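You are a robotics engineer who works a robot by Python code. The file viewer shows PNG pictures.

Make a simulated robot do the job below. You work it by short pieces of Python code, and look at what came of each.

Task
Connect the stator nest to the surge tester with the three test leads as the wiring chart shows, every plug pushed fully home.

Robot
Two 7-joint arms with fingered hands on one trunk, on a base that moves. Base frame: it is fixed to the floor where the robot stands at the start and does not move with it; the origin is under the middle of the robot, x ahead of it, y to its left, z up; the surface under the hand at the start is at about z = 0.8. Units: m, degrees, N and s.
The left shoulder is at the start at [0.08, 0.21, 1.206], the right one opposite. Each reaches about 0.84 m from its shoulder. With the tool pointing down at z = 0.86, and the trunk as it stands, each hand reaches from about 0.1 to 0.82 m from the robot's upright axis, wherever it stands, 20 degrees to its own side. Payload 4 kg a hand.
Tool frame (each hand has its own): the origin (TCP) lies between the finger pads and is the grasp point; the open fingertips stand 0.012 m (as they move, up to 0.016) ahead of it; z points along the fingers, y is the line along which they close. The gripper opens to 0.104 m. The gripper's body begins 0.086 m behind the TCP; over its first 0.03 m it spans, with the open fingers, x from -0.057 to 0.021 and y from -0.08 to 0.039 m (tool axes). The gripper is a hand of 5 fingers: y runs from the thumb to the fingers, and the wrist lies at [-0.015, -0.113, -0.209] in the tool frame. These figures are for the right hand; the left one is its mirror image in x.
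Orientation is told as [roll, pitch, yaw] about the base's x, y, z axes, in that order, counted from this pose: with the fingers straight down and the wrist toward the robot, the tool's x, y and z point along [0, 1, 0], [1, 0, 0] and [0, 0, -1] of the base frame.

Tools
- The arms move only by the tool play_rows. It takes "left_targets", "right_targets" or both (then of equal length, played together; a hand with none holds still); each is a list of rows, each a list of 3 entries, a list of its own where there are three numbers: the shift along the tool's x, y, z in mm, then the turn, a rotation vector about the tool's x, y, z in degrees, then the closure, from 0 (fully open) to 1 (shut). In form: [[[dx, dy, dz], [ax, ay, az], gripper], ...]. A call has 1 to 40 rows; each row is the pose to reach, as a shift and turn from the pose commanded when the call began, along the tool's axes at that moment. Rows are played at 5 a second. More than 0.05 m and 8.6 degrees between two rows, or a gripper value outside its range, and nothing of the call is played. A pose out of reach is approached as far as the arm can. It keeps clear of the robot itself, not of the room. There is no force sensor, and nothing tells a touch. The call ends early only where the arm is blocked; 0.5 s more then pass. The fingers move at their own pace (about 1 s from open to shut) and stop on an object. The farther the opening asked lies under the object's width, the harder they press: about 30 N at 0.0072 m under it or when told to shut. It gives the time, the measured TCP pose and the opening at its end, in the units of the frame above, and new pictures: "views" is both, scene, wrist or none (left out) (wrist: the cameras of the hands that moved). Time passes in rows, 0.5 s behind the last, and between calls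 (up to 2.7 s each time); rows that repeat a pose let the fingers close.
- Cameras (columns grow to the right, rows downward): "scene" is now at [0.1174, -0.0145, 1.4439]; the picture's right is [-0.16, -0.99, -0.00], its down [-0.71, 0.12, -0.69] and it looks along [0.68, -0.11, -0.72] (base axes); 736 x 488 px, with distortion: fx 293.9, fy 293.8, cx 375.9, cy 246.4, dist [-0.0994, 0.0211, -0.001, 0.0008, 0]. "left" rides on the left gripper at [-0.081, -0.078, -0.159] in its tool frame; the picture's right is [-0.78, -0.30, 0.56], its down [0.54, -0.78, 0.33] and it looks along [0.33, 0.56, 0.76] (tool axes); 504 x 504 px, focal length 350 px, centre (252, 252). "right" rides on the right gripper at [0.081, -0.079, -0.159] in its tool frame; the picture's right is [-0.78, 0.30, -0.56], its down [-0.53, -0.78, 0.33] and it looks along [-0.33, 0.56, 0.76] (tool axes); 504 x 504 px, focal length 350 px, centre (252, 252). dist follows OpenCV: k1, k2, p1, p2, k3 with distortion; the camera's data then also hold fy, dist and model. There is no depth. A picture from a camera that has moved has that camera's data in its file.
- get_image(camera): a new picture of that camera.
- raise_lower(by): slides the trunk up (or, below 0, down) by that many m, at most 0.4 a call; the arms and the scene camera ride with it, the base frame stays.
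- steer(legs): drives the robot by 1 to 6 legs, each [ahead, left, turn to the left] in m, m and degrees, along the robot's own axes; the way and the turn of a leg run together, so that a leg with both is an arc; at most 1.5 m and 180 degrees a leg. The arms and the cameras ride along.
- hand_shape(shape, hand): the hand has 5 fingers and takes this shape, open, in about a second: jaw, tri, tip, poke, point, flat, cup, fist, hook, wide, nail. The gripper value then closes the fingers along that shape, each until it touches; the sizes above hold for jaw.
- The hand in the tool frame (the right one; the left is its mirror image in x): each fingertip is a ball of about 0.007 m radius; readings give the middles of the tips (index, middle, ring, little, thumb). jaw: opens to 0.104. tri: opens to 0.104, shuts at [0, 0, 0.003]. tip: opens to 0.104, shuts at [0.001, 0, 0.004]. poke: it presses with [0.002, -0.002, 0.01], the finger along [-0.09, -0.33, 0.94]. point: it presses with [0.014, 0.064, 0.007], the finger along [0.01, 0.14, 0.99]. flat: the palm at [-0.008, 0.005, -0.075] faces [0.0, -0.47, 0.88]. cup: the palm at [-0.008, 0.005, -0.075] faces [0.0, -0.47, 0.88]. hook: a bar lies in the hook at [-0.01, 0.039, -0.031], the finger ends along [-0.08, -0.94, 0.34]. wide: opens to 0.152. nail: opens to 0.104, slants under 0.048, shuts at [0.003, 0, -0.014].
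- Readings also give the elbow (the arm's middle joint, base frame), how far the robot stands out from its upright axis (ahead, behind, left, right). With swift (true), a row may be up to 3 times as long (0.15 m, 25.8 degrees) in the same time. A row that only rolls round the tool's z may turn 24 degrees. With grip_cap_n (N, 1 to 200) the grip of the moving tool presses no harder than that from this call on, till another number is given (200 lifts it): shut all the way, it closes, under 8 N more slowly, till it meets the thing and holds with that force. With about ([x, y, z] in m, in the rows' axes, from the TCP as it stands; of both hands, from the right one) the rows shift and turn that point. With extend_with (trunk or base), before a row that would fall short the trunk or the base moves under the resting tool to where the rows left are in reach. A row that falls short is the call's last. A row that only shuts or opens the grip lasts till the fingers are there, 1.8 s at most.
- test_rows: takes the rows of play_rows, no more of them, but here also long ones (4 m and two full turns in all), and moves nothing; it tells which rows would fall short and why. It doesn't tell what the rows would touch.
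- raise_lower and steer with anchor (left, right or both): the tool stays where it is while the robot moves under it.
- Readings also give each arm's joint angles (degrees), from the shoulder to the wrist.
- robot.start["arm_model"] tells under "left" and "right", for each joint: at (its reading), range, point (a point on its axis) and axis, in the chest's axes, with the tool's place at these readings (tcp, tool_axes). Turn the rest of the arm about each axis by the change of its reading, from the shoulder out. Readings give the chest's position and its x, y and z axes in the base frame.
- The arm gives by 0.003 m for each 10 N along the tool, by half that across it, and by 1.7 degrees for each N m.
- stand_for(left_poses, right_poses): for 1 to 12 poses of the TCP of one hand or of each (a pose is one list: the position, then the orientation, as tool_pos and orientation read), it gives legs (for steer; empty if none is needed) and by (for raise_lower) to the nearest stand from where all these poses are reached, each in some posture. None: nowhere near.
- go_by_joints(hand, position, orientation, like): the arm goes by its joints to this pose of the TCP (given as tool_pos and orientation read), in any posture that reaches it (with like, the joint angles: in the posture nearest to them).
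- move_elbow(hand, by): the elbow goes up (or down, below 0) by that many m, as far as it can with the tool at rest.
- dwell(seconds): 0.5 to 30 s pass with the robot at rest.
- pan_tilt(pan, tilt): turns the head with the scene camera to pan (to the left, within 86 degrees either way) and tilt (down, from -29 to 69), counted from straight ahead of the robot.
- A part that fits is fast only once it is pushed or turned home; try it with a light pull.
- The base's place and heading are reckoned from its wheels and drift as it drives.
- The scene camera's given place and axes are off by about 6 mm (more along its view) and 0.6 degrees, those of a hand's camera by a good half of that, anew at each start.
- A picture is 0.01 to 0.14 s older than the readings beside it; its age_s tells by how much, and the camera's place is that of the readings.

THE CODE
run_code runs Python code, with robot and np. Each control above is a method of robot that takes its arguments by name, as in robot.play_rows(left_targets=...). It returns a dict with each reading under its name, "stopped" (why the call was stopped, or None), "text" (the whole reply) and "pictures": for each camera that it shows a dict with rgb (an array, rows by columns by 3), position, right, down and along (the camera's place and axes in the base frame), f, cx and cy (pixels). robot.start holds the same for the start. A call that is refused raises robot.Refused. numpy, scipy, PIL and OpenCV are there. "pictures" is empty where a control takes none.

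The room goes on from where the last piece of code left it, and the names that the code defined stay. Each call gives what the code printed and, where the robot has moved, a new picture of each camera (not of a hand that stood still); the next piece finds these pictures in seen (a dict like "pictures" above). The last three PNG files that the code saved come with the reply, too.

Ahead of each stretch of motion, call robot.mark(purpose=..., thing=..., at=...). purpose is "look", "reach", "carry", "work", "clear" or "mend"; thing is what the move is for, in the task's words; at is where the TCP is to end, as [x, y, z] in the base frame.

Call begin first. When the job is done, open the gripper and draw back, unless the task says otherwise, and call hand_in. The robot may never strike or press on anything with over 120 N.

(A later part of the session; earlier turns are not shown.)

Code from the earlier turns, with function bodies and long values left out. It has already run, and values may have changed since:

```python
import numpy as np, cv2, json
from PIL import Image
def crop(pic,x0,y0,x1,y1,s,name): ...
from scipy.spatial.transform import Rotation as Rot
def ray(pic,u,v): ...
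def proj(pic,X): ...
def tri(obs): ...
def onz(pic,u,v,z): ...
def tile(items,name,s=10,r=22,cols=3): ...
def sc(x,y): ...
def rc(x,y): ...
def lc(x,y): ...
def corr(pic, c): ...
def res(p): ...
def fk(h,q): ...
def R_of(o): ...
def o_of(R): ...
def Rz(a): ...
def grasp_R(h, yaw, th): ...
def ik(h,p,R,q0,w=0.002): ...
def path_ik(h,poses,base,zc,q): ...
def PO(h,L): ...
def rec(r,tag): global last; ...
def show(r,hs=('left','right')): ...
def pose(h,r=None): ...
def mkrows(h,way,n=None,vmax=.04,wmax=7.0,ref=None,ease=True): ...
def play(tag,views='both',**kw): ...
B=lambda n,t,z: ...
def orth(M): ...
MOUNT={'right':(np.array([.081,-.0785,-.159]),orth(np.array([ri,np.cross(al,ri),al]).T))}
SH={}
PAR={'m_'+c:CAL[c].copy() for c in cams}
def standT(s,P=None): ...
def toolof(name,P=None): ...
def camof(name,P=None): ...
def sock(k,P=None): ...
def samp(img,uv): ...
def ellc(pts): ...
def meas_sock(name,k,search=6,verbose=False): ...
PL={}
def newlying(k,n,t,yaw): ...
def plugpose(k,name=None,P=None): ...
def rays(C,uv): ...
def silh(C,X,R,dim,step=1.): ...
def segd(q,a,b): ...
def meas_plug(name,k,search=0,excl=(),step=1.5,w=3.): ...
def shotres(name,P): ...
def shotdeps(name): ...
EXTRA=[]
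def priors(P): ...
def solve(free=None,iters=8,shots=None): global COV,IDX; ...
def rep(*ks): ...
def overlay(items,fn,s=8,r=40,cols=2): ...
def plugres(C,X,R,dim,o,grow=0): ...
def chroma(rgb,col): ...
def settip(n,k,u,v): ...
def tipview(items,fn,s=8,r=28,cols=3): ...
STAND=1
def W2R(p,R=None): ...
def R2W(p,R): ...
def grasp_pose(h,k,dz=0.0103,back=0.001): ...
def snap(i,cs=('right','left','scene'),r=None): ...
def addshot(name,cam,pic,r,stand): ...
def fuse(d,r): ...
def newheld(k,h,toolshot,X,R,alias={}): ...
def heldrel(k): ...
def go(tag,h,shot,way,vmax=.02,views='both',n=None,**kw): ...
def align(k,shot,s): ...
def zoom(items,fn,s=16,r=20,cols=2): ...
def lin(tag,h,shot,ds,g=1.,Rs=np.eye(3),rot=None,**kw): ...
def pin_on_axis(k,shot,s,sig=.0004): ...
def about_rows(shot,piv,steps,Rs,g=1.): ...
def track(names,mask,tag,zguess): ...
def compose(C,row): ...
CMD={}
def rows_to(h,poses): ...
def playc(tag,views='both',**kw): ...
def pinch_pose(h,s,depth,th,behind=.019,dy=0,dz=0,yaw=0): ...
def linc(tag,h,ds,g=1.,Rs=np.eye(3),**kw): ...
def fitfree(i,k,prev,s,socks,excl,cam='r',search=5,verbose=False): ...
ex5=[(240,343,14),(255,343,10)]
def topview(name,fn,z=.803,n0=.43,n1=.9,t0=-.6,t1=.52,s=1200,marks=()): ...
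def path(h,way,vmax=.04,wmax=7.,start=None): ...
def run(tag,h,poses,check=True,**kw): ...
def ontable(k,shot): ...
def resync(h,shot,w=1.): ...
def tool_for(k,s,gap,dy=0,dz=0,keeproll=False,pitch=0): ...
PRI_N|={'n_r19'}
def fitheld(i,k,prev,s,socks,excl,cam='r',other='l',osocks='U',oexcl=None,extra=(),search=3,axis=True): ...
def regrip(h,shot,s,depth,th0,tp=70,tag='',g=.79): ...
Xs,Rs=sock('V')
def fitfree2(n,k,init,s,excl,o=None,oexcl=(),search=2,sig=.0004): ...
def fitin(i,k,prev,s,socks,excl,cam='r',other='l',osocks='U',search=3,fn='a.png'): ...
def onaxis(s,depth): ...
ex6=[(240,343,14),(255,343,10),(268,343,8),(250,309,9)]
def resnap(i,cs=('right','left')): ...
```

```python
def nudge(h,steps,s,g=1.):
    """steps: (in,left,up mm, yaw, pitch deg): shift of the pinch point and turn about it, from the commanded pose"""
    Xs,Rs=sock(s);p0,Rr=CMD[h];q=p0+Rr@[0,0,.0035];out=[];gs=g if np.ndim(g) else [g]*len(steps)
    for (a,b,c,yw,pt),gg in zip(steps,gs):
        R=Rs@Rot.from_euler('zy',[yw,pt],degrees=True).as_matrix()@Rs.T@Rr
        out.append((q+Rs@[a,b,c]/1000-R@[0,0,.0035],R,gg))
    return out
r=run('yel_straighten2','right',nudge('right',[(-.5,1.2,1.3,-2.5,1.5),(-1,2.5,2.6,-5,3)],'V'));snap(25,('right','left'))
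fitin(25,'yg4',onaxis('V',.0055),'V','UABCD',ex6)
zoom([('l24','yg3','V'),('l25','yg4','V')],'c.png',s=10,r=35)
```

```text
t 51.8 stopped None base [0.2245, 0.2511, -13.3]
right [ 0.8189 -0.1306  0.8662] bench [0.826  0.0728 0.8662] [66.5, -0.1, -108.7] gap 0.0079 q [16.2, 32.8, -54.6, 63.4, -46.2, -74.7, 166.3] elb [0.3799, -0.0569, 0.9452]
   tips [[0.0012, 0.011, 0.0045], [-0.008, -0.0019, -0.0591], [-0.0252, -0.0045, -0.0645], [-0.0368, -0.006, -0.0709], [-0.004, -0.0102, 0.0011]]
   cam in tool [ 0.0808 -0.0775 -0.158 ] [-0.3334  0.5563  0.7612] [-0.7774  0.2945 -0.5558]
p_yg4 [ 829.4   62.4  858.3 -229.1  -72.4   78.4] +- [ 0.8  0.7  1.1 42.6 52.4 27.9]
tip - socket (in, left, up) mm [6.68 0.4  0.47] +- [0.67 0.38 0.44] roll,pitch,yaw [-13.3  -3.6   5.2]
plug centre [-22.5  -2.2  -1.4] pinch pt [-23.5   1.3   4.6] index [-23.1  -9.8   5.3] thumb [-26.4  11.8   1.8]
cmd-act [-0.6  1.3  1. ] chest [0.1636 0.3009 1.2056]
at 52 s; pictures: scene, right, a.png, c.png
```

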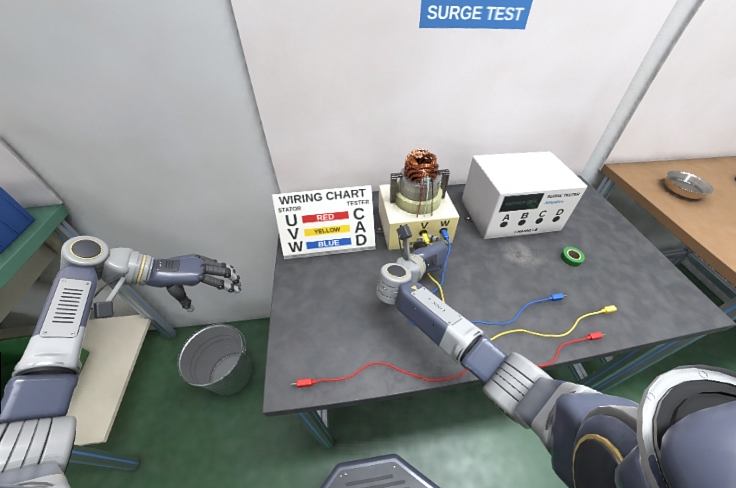

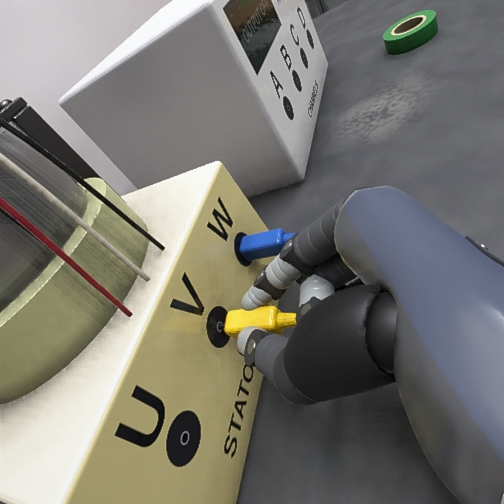

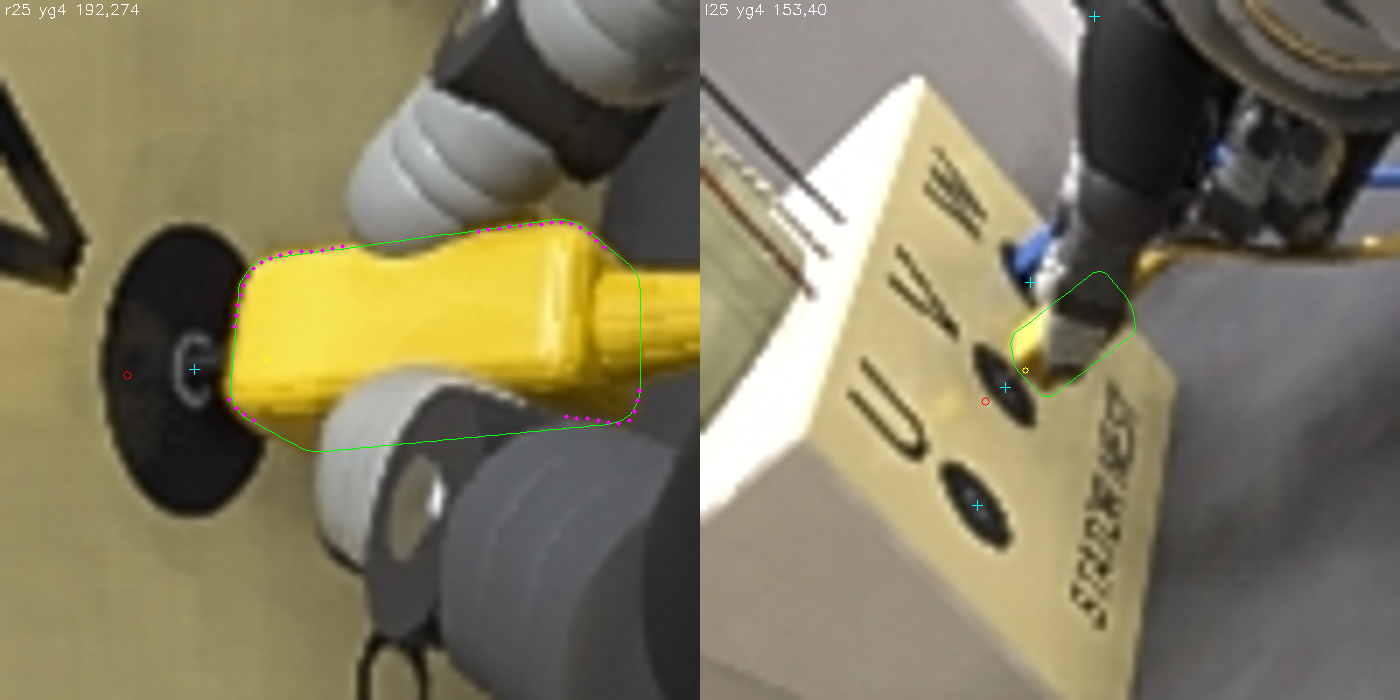

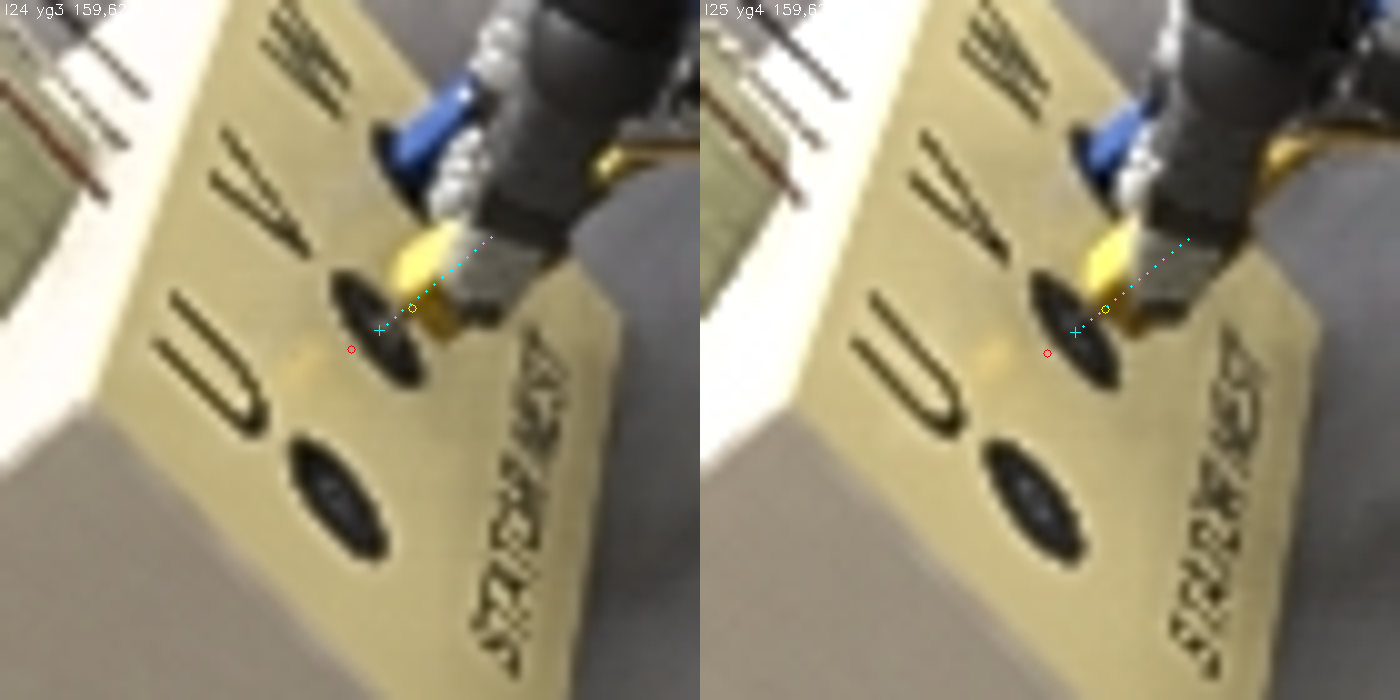

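```python
pe,Re=pinch_pose('right','V',.0065,70,behind=.021,dy=-.001,dz=-.002)
pc,Rc=CMD['right']
poses=[(pc,Rc,.77)]+path('right',[(pe,Re,.77)],vmax=.004,wmax=3,start=(pc,Rc,.77))
r=run('yel_regrip2','right',poses);snap(26,('right','left'))
fitin(26,'yg5',onaxis('V',.006),'V','UABCD',[(238,345,10)])
zoom([('l21','yg0','V'),('l26','yg5','V')],'c.png',s=10,r=35)
```

```text
t 53.7 stopped None base [0.2245, 0.2511, -13.3]
right [ 0.8132 -0.1341  0.8585] bench [0.8214 0.068  0.8585] [69.9, -0.3, -103.7] gap 0.0266 q [23.4, 29.3, -59.6, 65.6, -50.9, -67.1, 169.3] elb [0.3579, -0.065, 0.9392]
   tips [[0.0003, 0.0186, 0.004], [-0.0093, -0.0038, -0.0478], [-0.0245, -0.0068, -0.0552], [-0.0369, -0.0081, -0.0626], [0.0002, -0.0194, 0.0032]]
   cam in tool [ 0.0822 -0.079  -0.1571] [-0.3365  0.5551  0.7607] [-0.7752  0.2954 -0.5584]
p_yg5 [ 828.5   64.1  856.2  -67.8 -152.2   17.7] +- [ 0.7  0.4  0.7 28.6 33.7 16.6]
tip - socket (in, left, up) mm [5.6  0.24 0.96] +- [0.54 0.21 0.34] roll,pitch,yaw [-4.  -8.7  1.6]
plug centre [-23.4  -0.5  -3.5] pinch pt [-27.3  -1.8  -2.4] index [-26.7 -20.4  -2.2] thumb [-27.6  17.6  -2.2]
cmd-act [-0.9  0.8  0.4] chest [0.1632 0.3012 1.2059]
at 54 s; pictures: scene, right, a.png, c.png
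```

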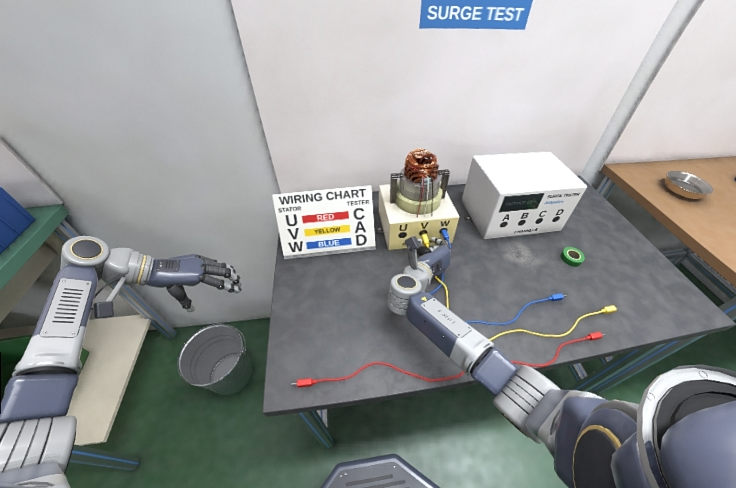

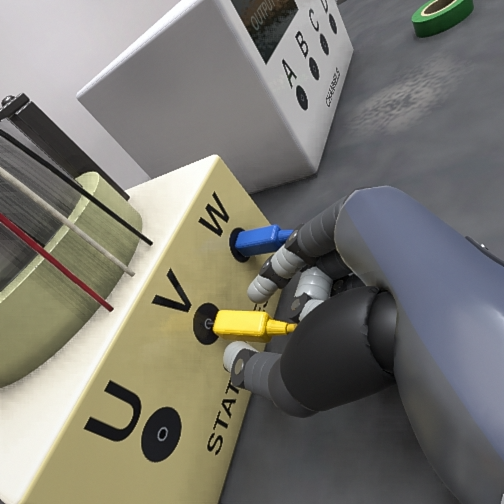

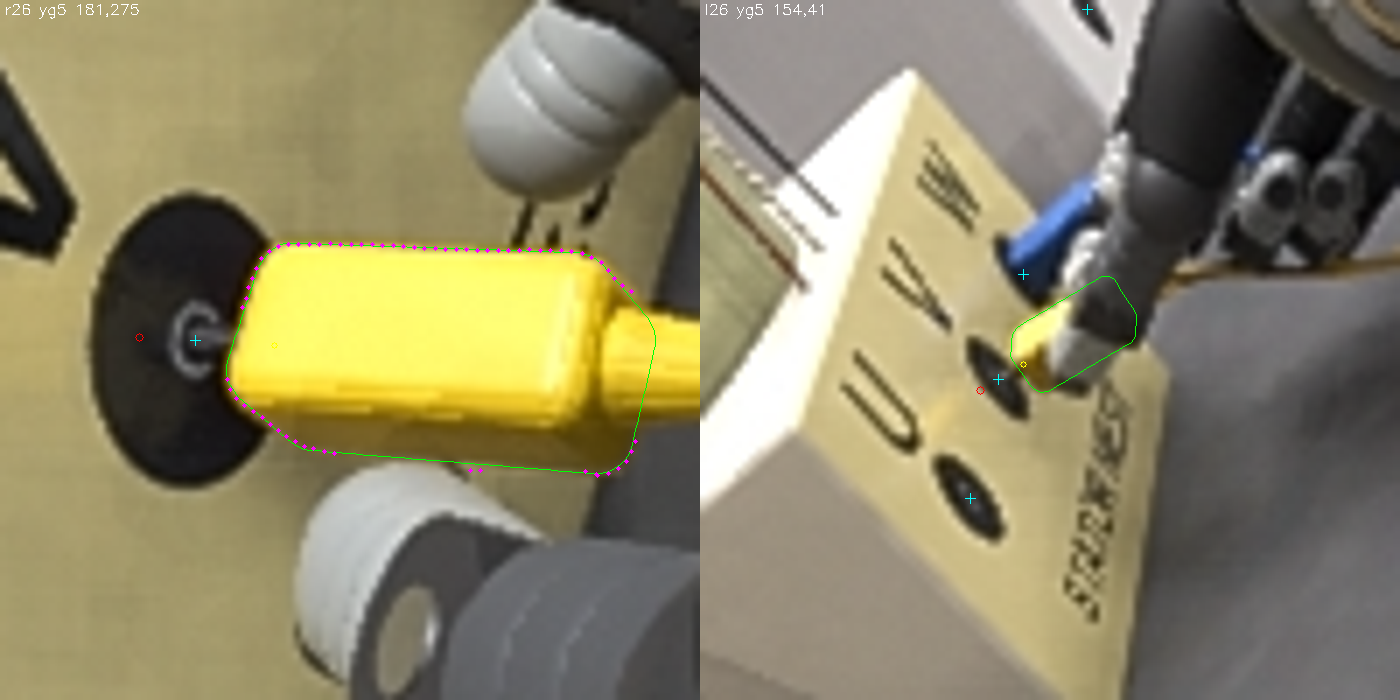

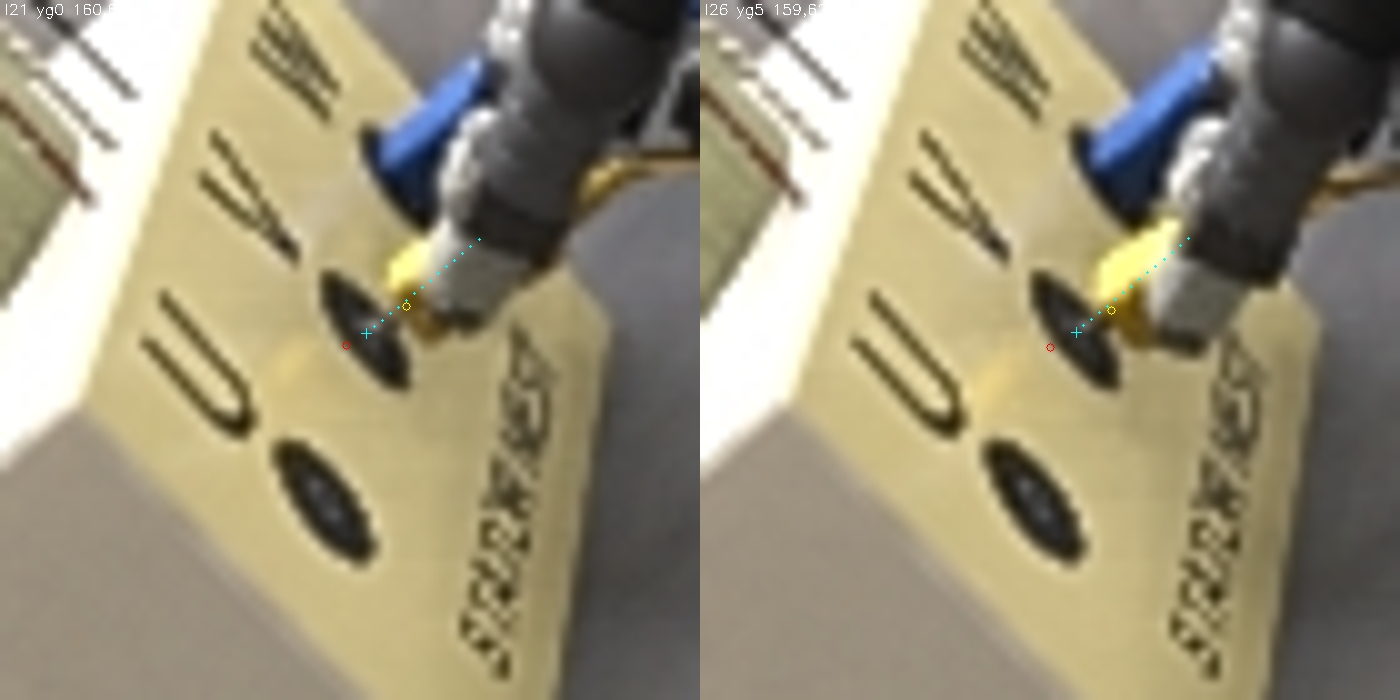

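```python
st=[(0,.6,-2.2,0,0),(0,.6,-2.2,0,0),(0,.6,-2.2,0,0),(0,.6,-2.2,0,0),(0,.9,0,0,0),(0,1.1,2.2,0,0)]
r=run('yel_regrip3','right',nudge('right',st,'V',g=[.79,1,1,1,1,1]));snap(27,('right','left'))
fitin(27,'yg6',onaxis('V',.0056),'V','UABCD',[(240,343,14),(255,343,10),(268,343,8),(252,309,9)])
zoom([('l26','yg5','V'),('l27','yg6','V')],'c.png',s=10,r=35)
```

```text
t 59.1 stopped None base [0.2245, 0.2511, -13.3]
right [ 0.813  -0.1322  0.86  ] bench [0.8207 0.0698 0.86  ] [69.8, -0.3, -103.8] gap 0.0049 q [23.2, 29.2, -59.5, 66.2, -50.7, -67.5, 168.7] elb [0.3579, -0.065, 0.9392]
   tips [[0.0008, 0.0106, 0.0041], [-0.0076, -0.0021, -0.0577], [-0.0244, -0.0061, -0.0659], [-0.0366, -0.0064, -0.0711], [-0.0008, -0.0108, 0.0033]]
   cam in tool [ 0.0816 -0.0778 -0.1577] [-0.3348  0.5557  0.761 ] [-0.7757  0.2961 -0.5575]
p_yg6 [828.9  62.8 857.8 -87.  -85.4  68. ] +- [ 0.7  0.5  0.8 38.9 37.1 18. ]
tip - socket (in, left, up) mm [6.15 0.38 0.58] +- [0.6  0.24 0.38] roll,pitch,yaw [-5.2 -4.7  4.3]
plug centre [-23.   -1.8  -1.8] pinch pt [-27.8  -0.9  -1. ] index [-26.9 -11.5  -0.4] thumb [-28.3   9.9  -1.8]
cmd-act [-0.4  1.   1.2] chest [0.1635 0.3011 1.2058]
at 59 s; pictures: scene, right, a.png, c.png
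```

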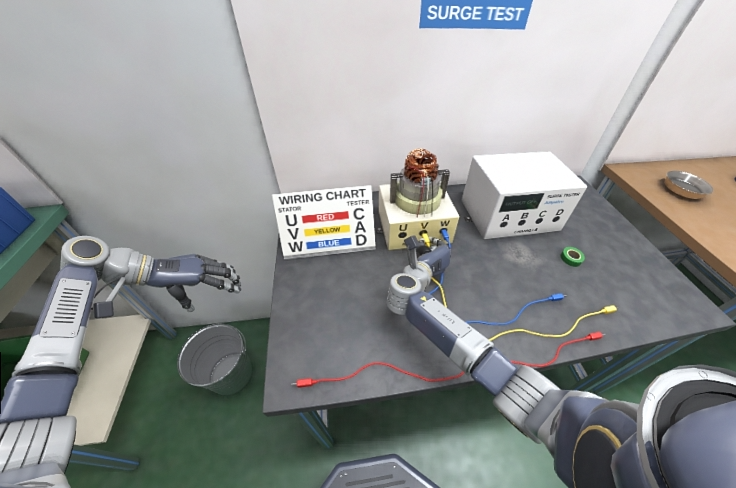

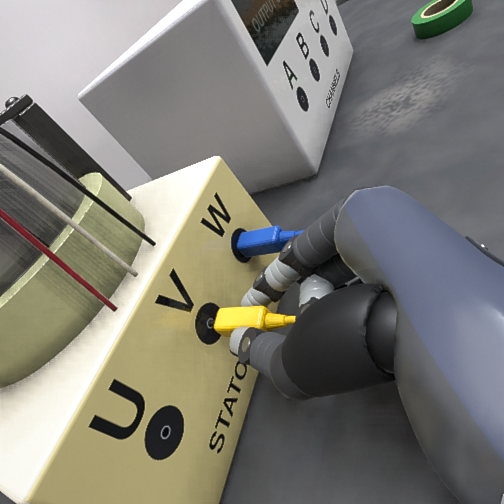

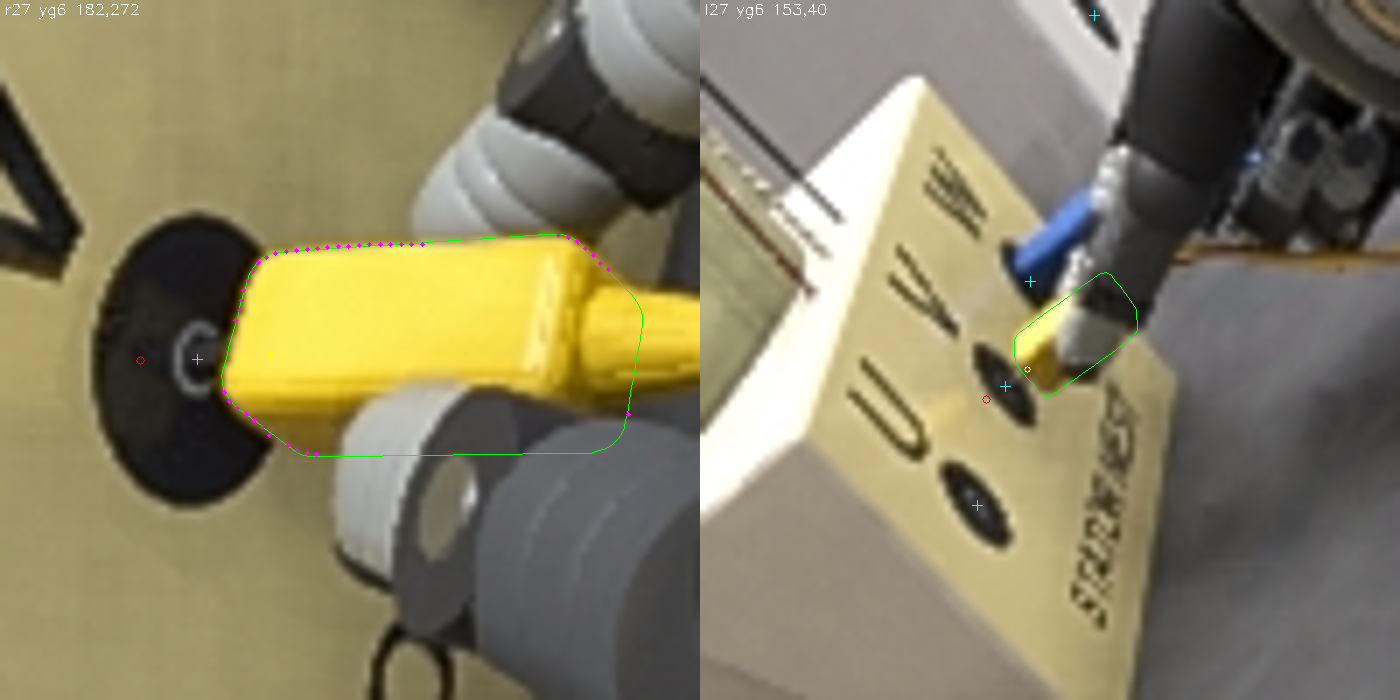

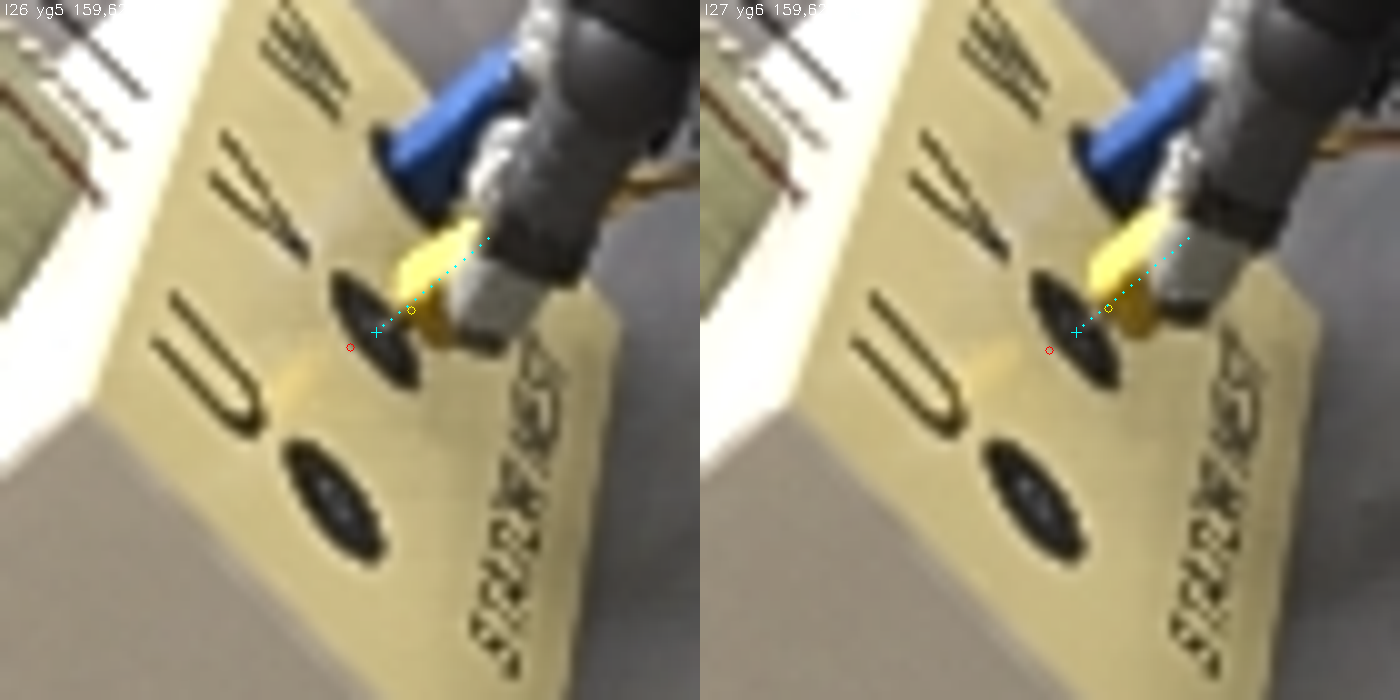

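```python
robot.mark(purpose='work',thing='yellow test lead, press plug home in stator nest socket V',at=W2R(CMD['right'][0]+Rs@[.0075,.0014,.0012]).tolist())
r=run('yel_press2','right',nudge('right',[(.5,1.3,1.1,0,0),(2.5,1.4,1.2,0,0),(5,1.5,1.3,0,0),(7.5,1.5,1.3,0,0)],'V'));snap(28,('right','left'))
fitin(28,'yg7',onaxis('V',.010),'V','UABCD',[(240,343,14),(255,343,10),(268,343,8),(252,309,9)],search=5)
```

```text
t 60.2 stopped None base [0.2244, 0.2511, -13.3]
right [ 0.8165 -0.1323  0.8608] bench [0.8241 0.0706 0.8608] [69.6, -0.3, -104.0] gap 0.0049 q [22.1, 30.2, -58.9, 64.9, -50.0, -67.8, 168.9] elb [0.3621, -0.0626, 0.9421]
   tips [[0.0008, 0.0106, 0.0041], [-0.0076, -0.0021, -0.0577], [-0.0247, -0.0051, -0.065], [-0.0366, -0.0064, -0.0711], [-0.0018, -0.011, 0.0026]]
   cam in tool [ 0.0819 -0.0778 -0.1568] [-0.3349  0.5558  0.761 ] [-0.776   0.2954 -0.5573]
p_yg7 [830.8  62.7 858.4 -87.2 -68.9  77.8] +- [ 0.6  0.4  0.7 45.5 33.8 18. ]
tip - socket (in, left, up) mm [8.15 0.62 0.62] +- [0.52 0.26 0.39] roll,pitch,yaw [-5.2 -3.7  4.9]
plug centre [-21.1  -1.9  -1.3] pinch pt [-24.8  -0.7   0.3] index [-24.  -11.3   0.9] thumb [-26.3  10.3  -1.2]
cmd-act [4.2 2.3 1.2] chest [0.1623 0.3015 1.2067]
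at 60 s; pictures: scene, a.png
```

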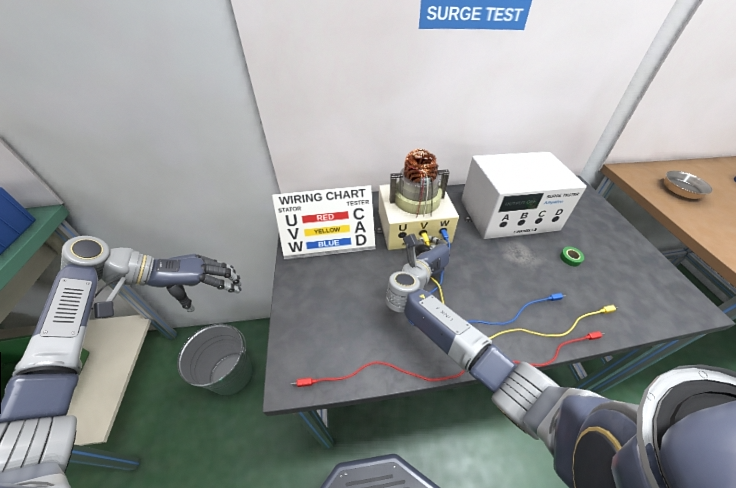

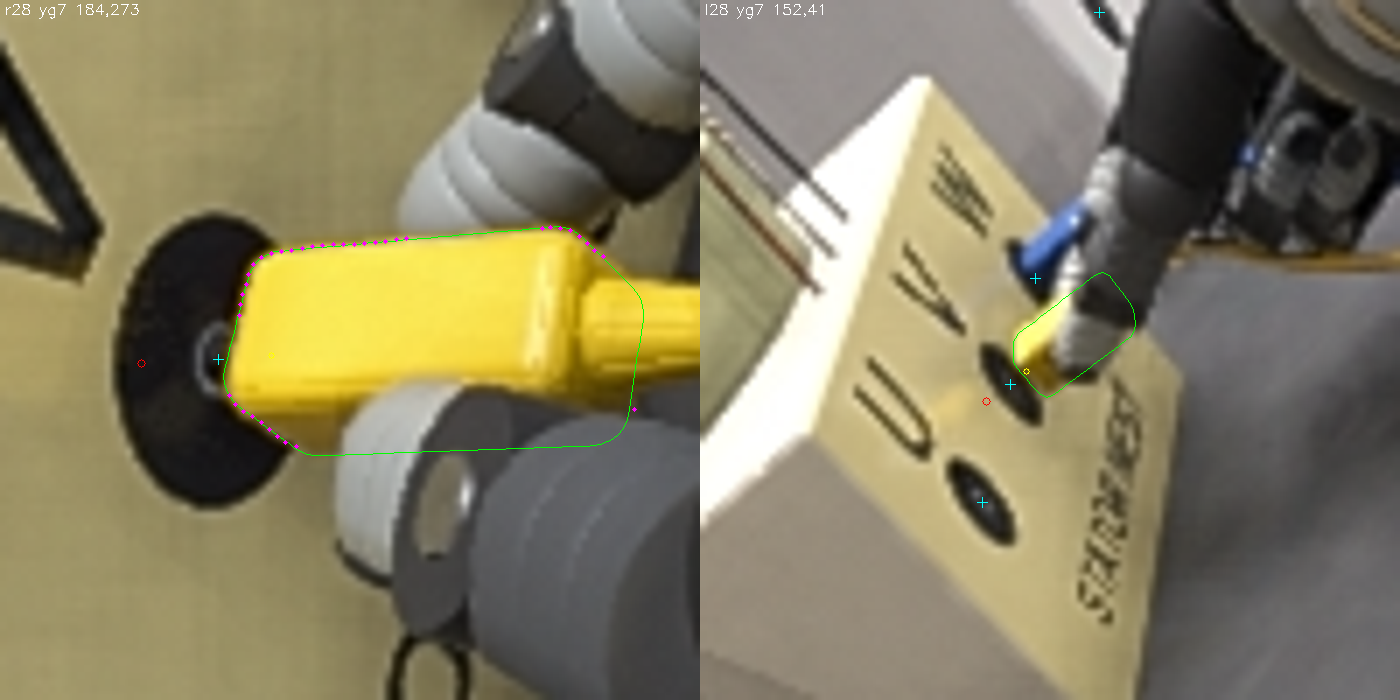

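```python
r=run('yel_press3','right',nudge('right',[(0,1.7,.3,0,0),(2,2.0,.3,0,0),(4,2.3,.3,0,0)],'V'));snap(29,('right','left'))
fitin(29,'yg8',onaxis('V',.011),'V','UABCD',[(240,343,14),(255,343,10),(268,343,8),(252,309,9)],search=5)
```

```text
t 61.2 stopped None base [0.2245, 0.2511, -13.3]
right [ 0.8219 -0.1341  0.8608] bench [0.8298 0.0702 0.8608] [69.5, -0.1, -104.3] gap 0.005 q [20.7, 31.3, -58.3, 63.4, -49.4, -68.0, 169.5] elb [0.3714, -0.0648, 0.9472]
   tips [[0.0008, 0.0106, 0.0041], [-0.0076, -0.0021, -0.0577], [-0.0247, -0.0051, -0.065], [-0.0366, -0.0064, -0.0711], [-0.0018, -0.011, 0.0026]]
   cam in tool [ 0.0816 -0.0791 -0.1597] [-0.3314  0.5567  0.7617] [-0.7763  0.2979 -0.5555]
p_yg8 [835.3  63.7 858.9 -61.1 -52.7  42. ] +- [ 0.5  0.3  0.6 45.2 30.9 16.1]
tip - socket (in, left, up) mm [12.69  0.53  0.73] +- [0.41 0.29 0.47] roll,pitch,yaw [-3.6 -2.9  2.7]
plug centre [-16.6  -0.9  -0.8] pinch pt [-20.    0.5   0.5] index [-19.3 -10.1   1. ] thumb [-21.4  11.5  -1. ]
cmd-act [3.3 3.4 1.3] chest [0.1625 0.3012 1.2067]
at 61 s; pictures: scene, right, a.png
```

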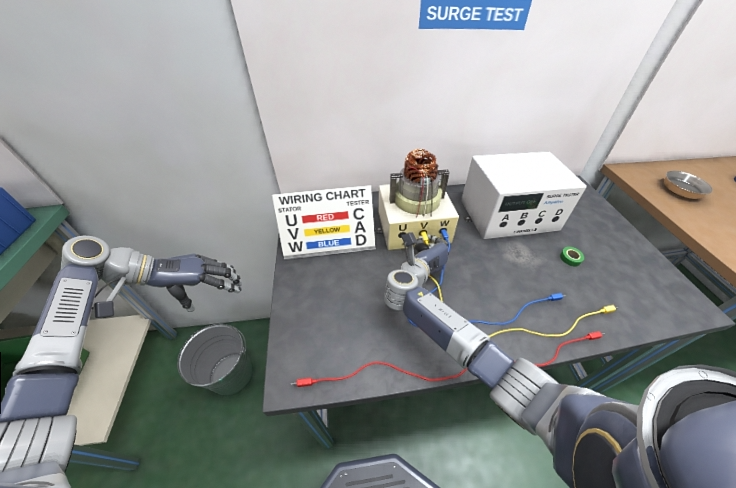

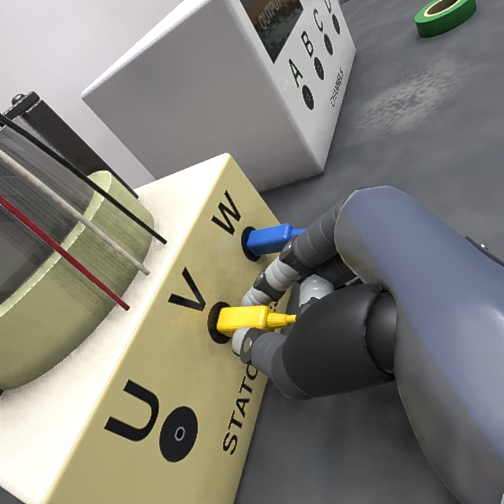

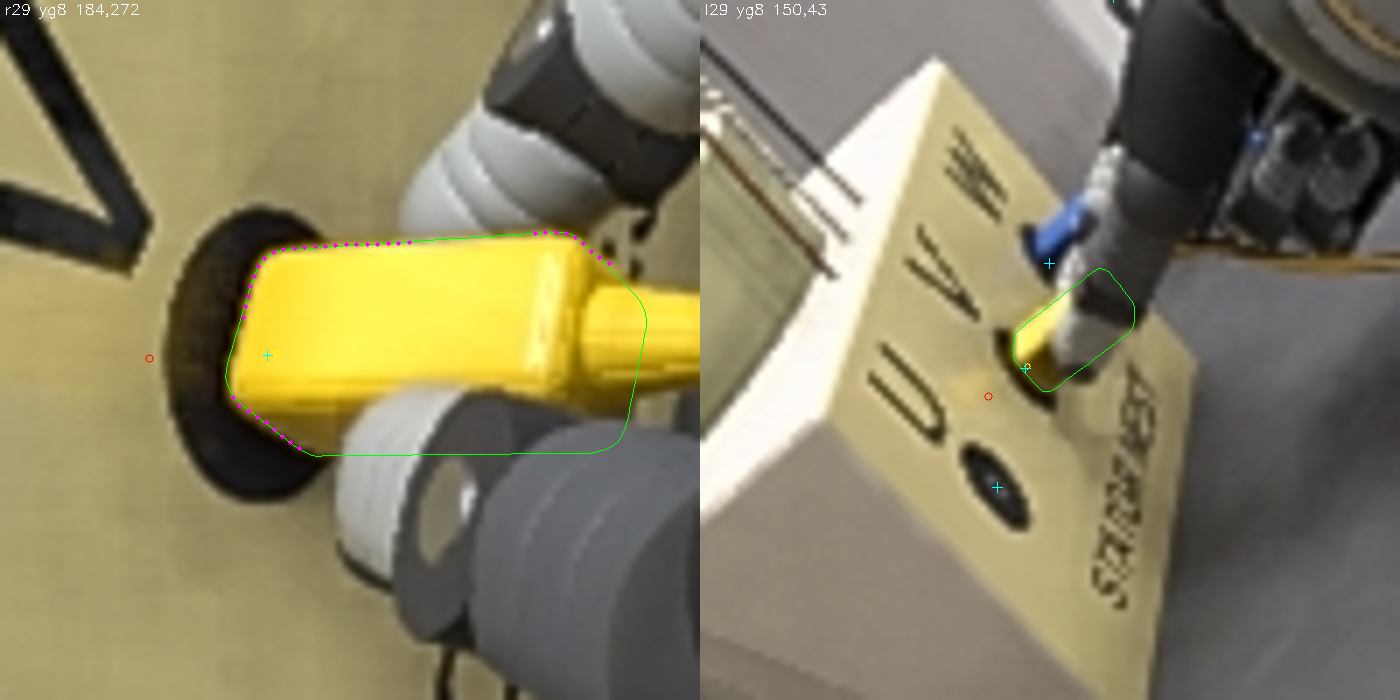

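```python
r=run('yel_seat','right',nudge('right',[(2.5,.2,0,0,0),(5.5,.5,0,0,0)],'V'));snap(30,('right','left'))
ex7=[(240,343,14),(255,343,10),(268,343,8),(252,309,9)]
fitin(30,'yg9','yg8','V','UABCD',ex7,search=2)
```

```text
t 61.9 stopped None base [0.2244, 0.2511, -13.3]
right [ 0.8236 -0.1327  0.8614] bench [0.8311 0.0719 0.8614] [69.6, -0.2, -104.5] gap 0.0048 q [19.8, 31.9, -58.0, 62.4, -49.0, -68.2, 169.8] elb [0.3718, -0.0665, 0.947]
   tips [[0.0008, 0.0106, 0.0041], [-0.0076, -0.0021, -0.0577], [-0.0247, -0.0051, -0.065], [-0.0366, -0.0064, -0.0711], [-0.0021, -0.01, 0.0022]]
   cam in tool [ 0.0808 -0.0781 -0.1573] [-0.3346  0.5568  0.7602] [-0.7757  0.2953 -0.5578]
p_yg9 [836.4  64.  859.2 -48.2 -35.5  32.6] +- [ 0.4  0.3  0.5 46.2 29.3 15.5]
tip - socket (in, left, up) mm [13.8   0.5   0.53] +- [0.4  0.29 0.48] roll,pitch,yaw [-2.8 -2.   2.2]
plug centre [-15.5  -0.6  -0.5] pinch pt [-18.2   1.    0.9] index [-17.5  -9.6   1.5] thumb [-20.1  11.   -0.7]
cmd-act [7.1 3.4 0.9] chest [0.1612 0.3003 1.2054]
at 62 s; pictures: scene, a.png
```

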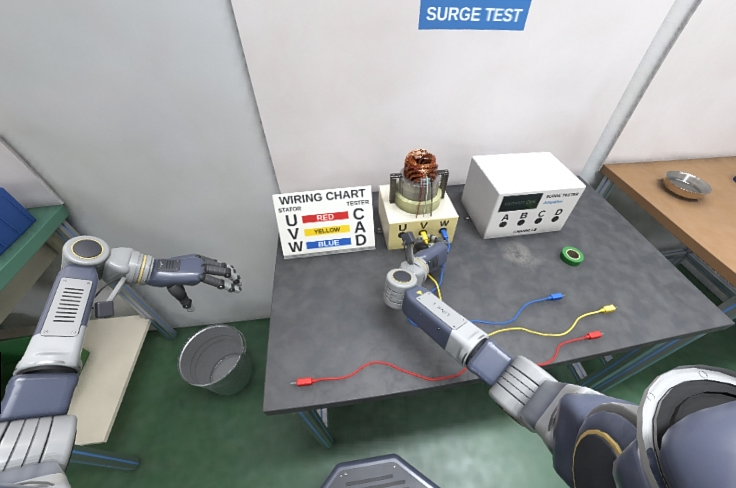

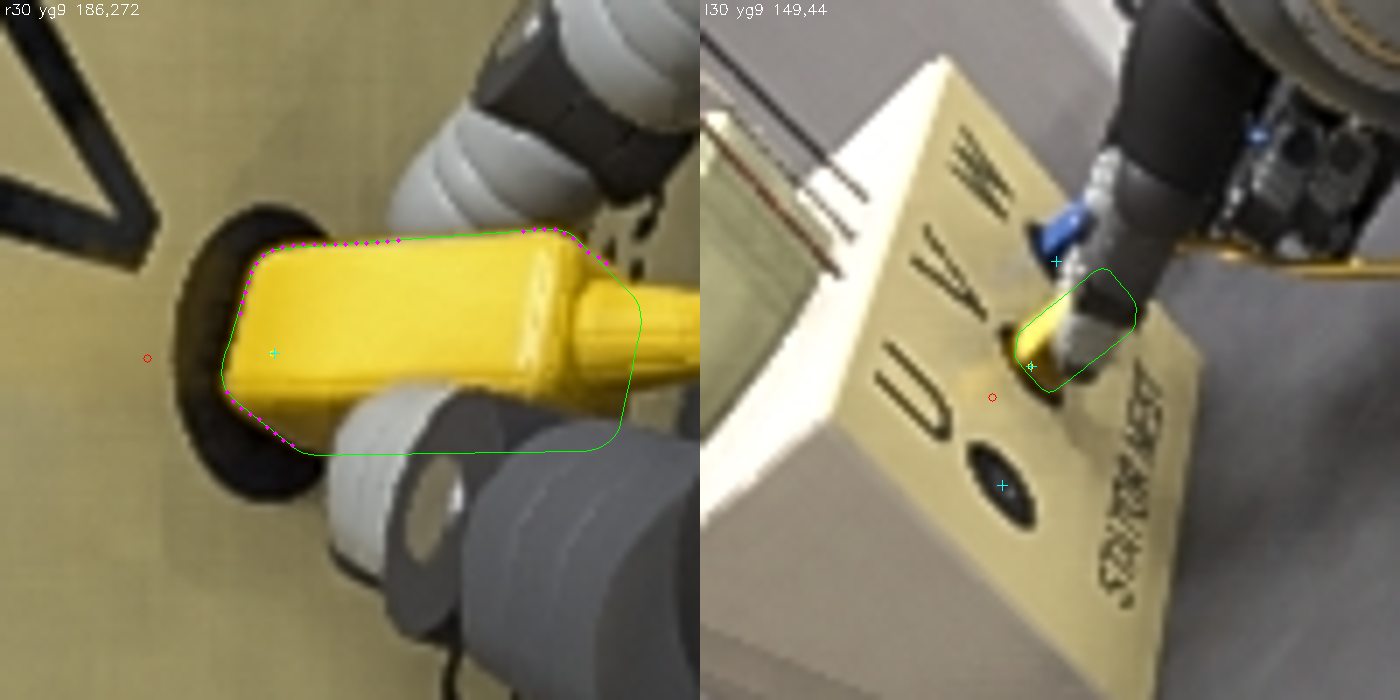

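```python
robot.mark(purpose='work',thing='yellow test lead, light pull on the plug in V',at=W2R(toolof('r30')[0]+Rs@[-.002,0,0]).tolist())
r=run('yel_pull','right',nudge('right',[(-4,-1.3,-.3,0,0),(-8,-2.6,-.6,0,0),(-10.5,-3,-.6,0,0)],'V'));snap(31)
fitin(31,'yg10','yg9','V','UABCD',ex7,search=2)
print('blue by the same method:');fitfree2('r14','bg0',PAR['p_bf3'],'W',ex5,sig=.0003)
for k in 'UABCD': meas_sock('s31',k,search=3)
solve(free={'n_s31'},shots=['s31'],iters=3)
pg,Rg=grasp_pose('right','redL')
topview('s31','b.png',marks=[(pg+Rg@[0,.0215,.004],.007),(pg+Rg@[0,-.0225,.003],.008)])
overlay([('s31','redL'),('l31','redL')],'c.png',s=8,r=25)
```

```text
t 63.2 stopped None base [0.2247, 0.251, -13.2]
right [ 0.8215 -0.1328  0.8614] bench [0.8291 0.0713 0.8614] [69.9, -0.3, -103.9] gap 0.0048 q [21.5, 30.6, -58.4, 64.3, -50.2, -67.4, 169.2] elb [0.3657, -0.0663, 0.9421]
   tips [[0.0008, 0.0106, 0.0041], [-0.0076, -0.0021, -0.0577], [-0.0247, -0.0051, -0.065], [-0.0366, -0.0064, -0.0711], [-0.0005, -0.0103, 0.0027]]
   cam in tool [ 0.0813 -0.0779 -0.1571] [-0.3343  0.5567  0.7604] [-0.7747  0.2972 -0.5583]
p_yg10 [836.2  63.7 859.2 -38.  -37.7  41.3] +- [ 0.4  0.3  0.5 43.7 31.6 15.6]
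tip - socket (in, left, up) mm [13.64  0.48  0.62] +- [0.4  0.29 0.51] roll,pitch,yaw [-2.2 -2.1  2.6]
plug centre [-15.7  -0.9  -0.5] pinch pt [-20.    0.4   0.5] index [-19.2 -10.2   1.1] thumb [-20.9  10.7   0.2]
cmd-act [-1.7  1.   0.7] chest [0.1645 0.2999 1.2074]
blue by the same method:
p_bg0 [835.5   3.8 859.2 -55.6 -33.7  25.4] +- [ 0.5  0.3  0.5 55.8 25.4 15. ]
tip - socket (in, left, up) mm [13.16  0.14  0.55] +- [0.48 0.3  0.4 ] roll,pitch,yaw [-3.2 -1.9  1.7]
at 63 s; pictures: scene, a.png, b.png, c.png
```

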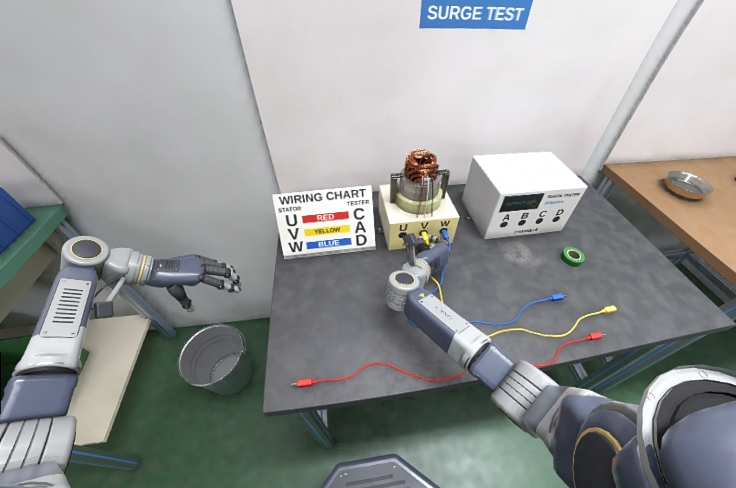

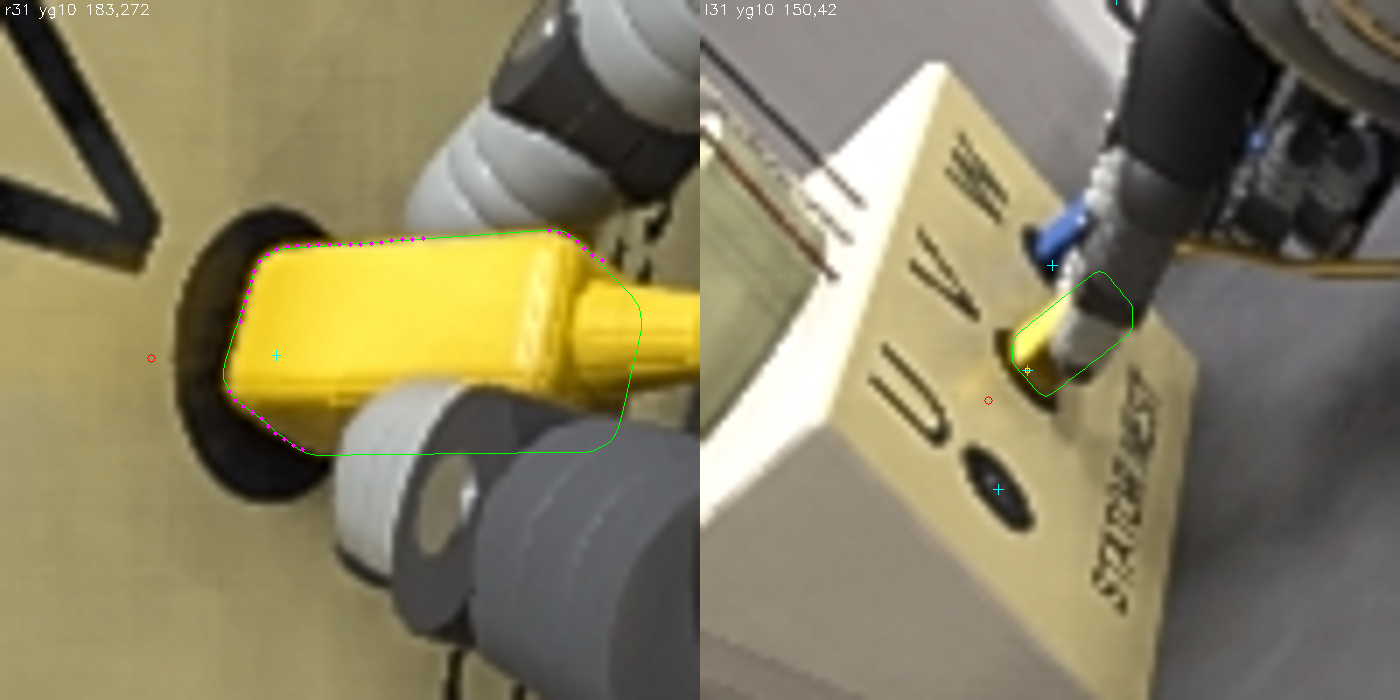

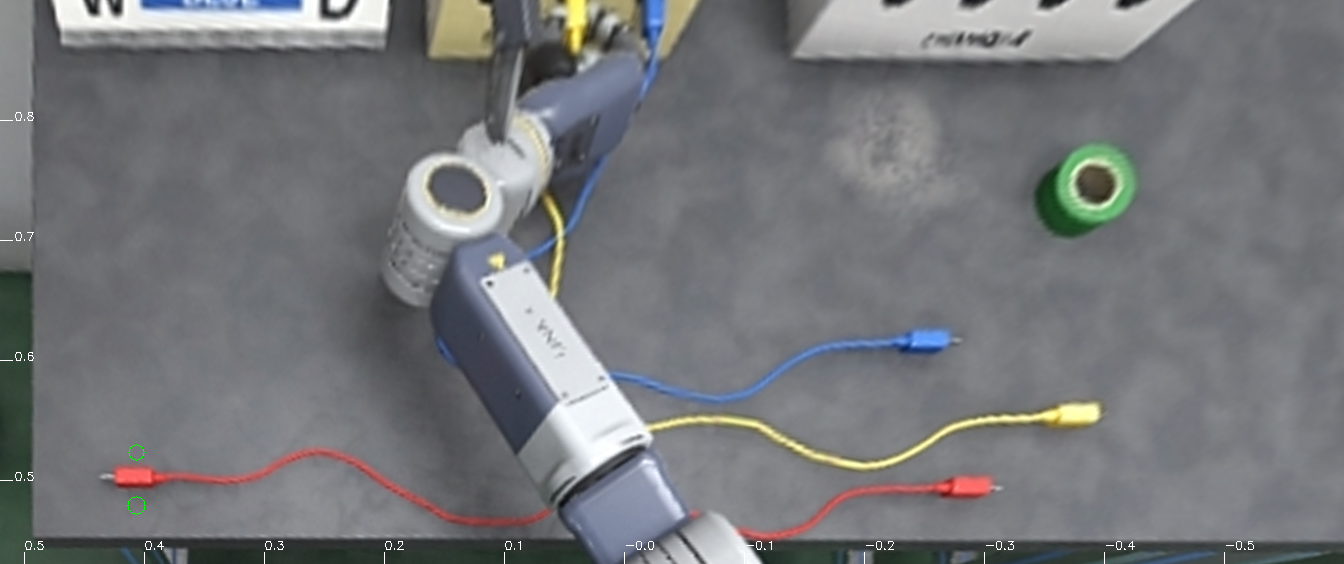

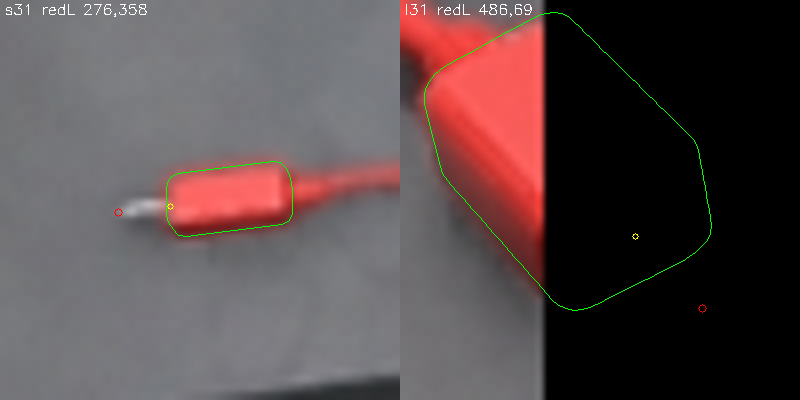

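```python
def sideview(o,n,y,s=6000):
    C=camof(o);p,R=toolof(n);zz,xx=np.meshgrid(np.arange(-.12,.02,1/s),np.arange(.04,-.08,-1/s))
    X=p+np.c_[xx.ravel(),np.full(xx.size,y),zz.ravel()]@R.T
    uv=proj(C,X).reshape(*xx.shape,2).astype(np.float32)-.5
    im=cv2.remap(np.clip(C['rgb']*1.6,0,255).astype(np.uint8),uv[...,0],uv[...,1],cv2.INTER_CUBIC);f=lambda x,z:(int((z+.12)*s),int((.04-x)*s))
    for th,col in((32,(0,255,0)),(40,(255,255,0)),(48,(255,0,0))):
        c,s_=np.cos(np.radians(th)),np.sin(np.radians(th));h=.0083+.0035*c
        a=np.array([-s_*h,c*h]);d=np.array([c,s_]);cv2.line(im,f(*(a-d*.15)),f(*(a+d*.02)),col,1)
    for t in SH[n]['r']['right_fingertips']: cv2.circle(im,f(t[0],t[2]),42,(0,255,255),1)
    return im
Image.fromarray(np.hstack([sideview('l26','r26',.02),sideview('l17','r17',.02)])).save('a.png')
```

```text
at 63 s; pictures: a.png
```

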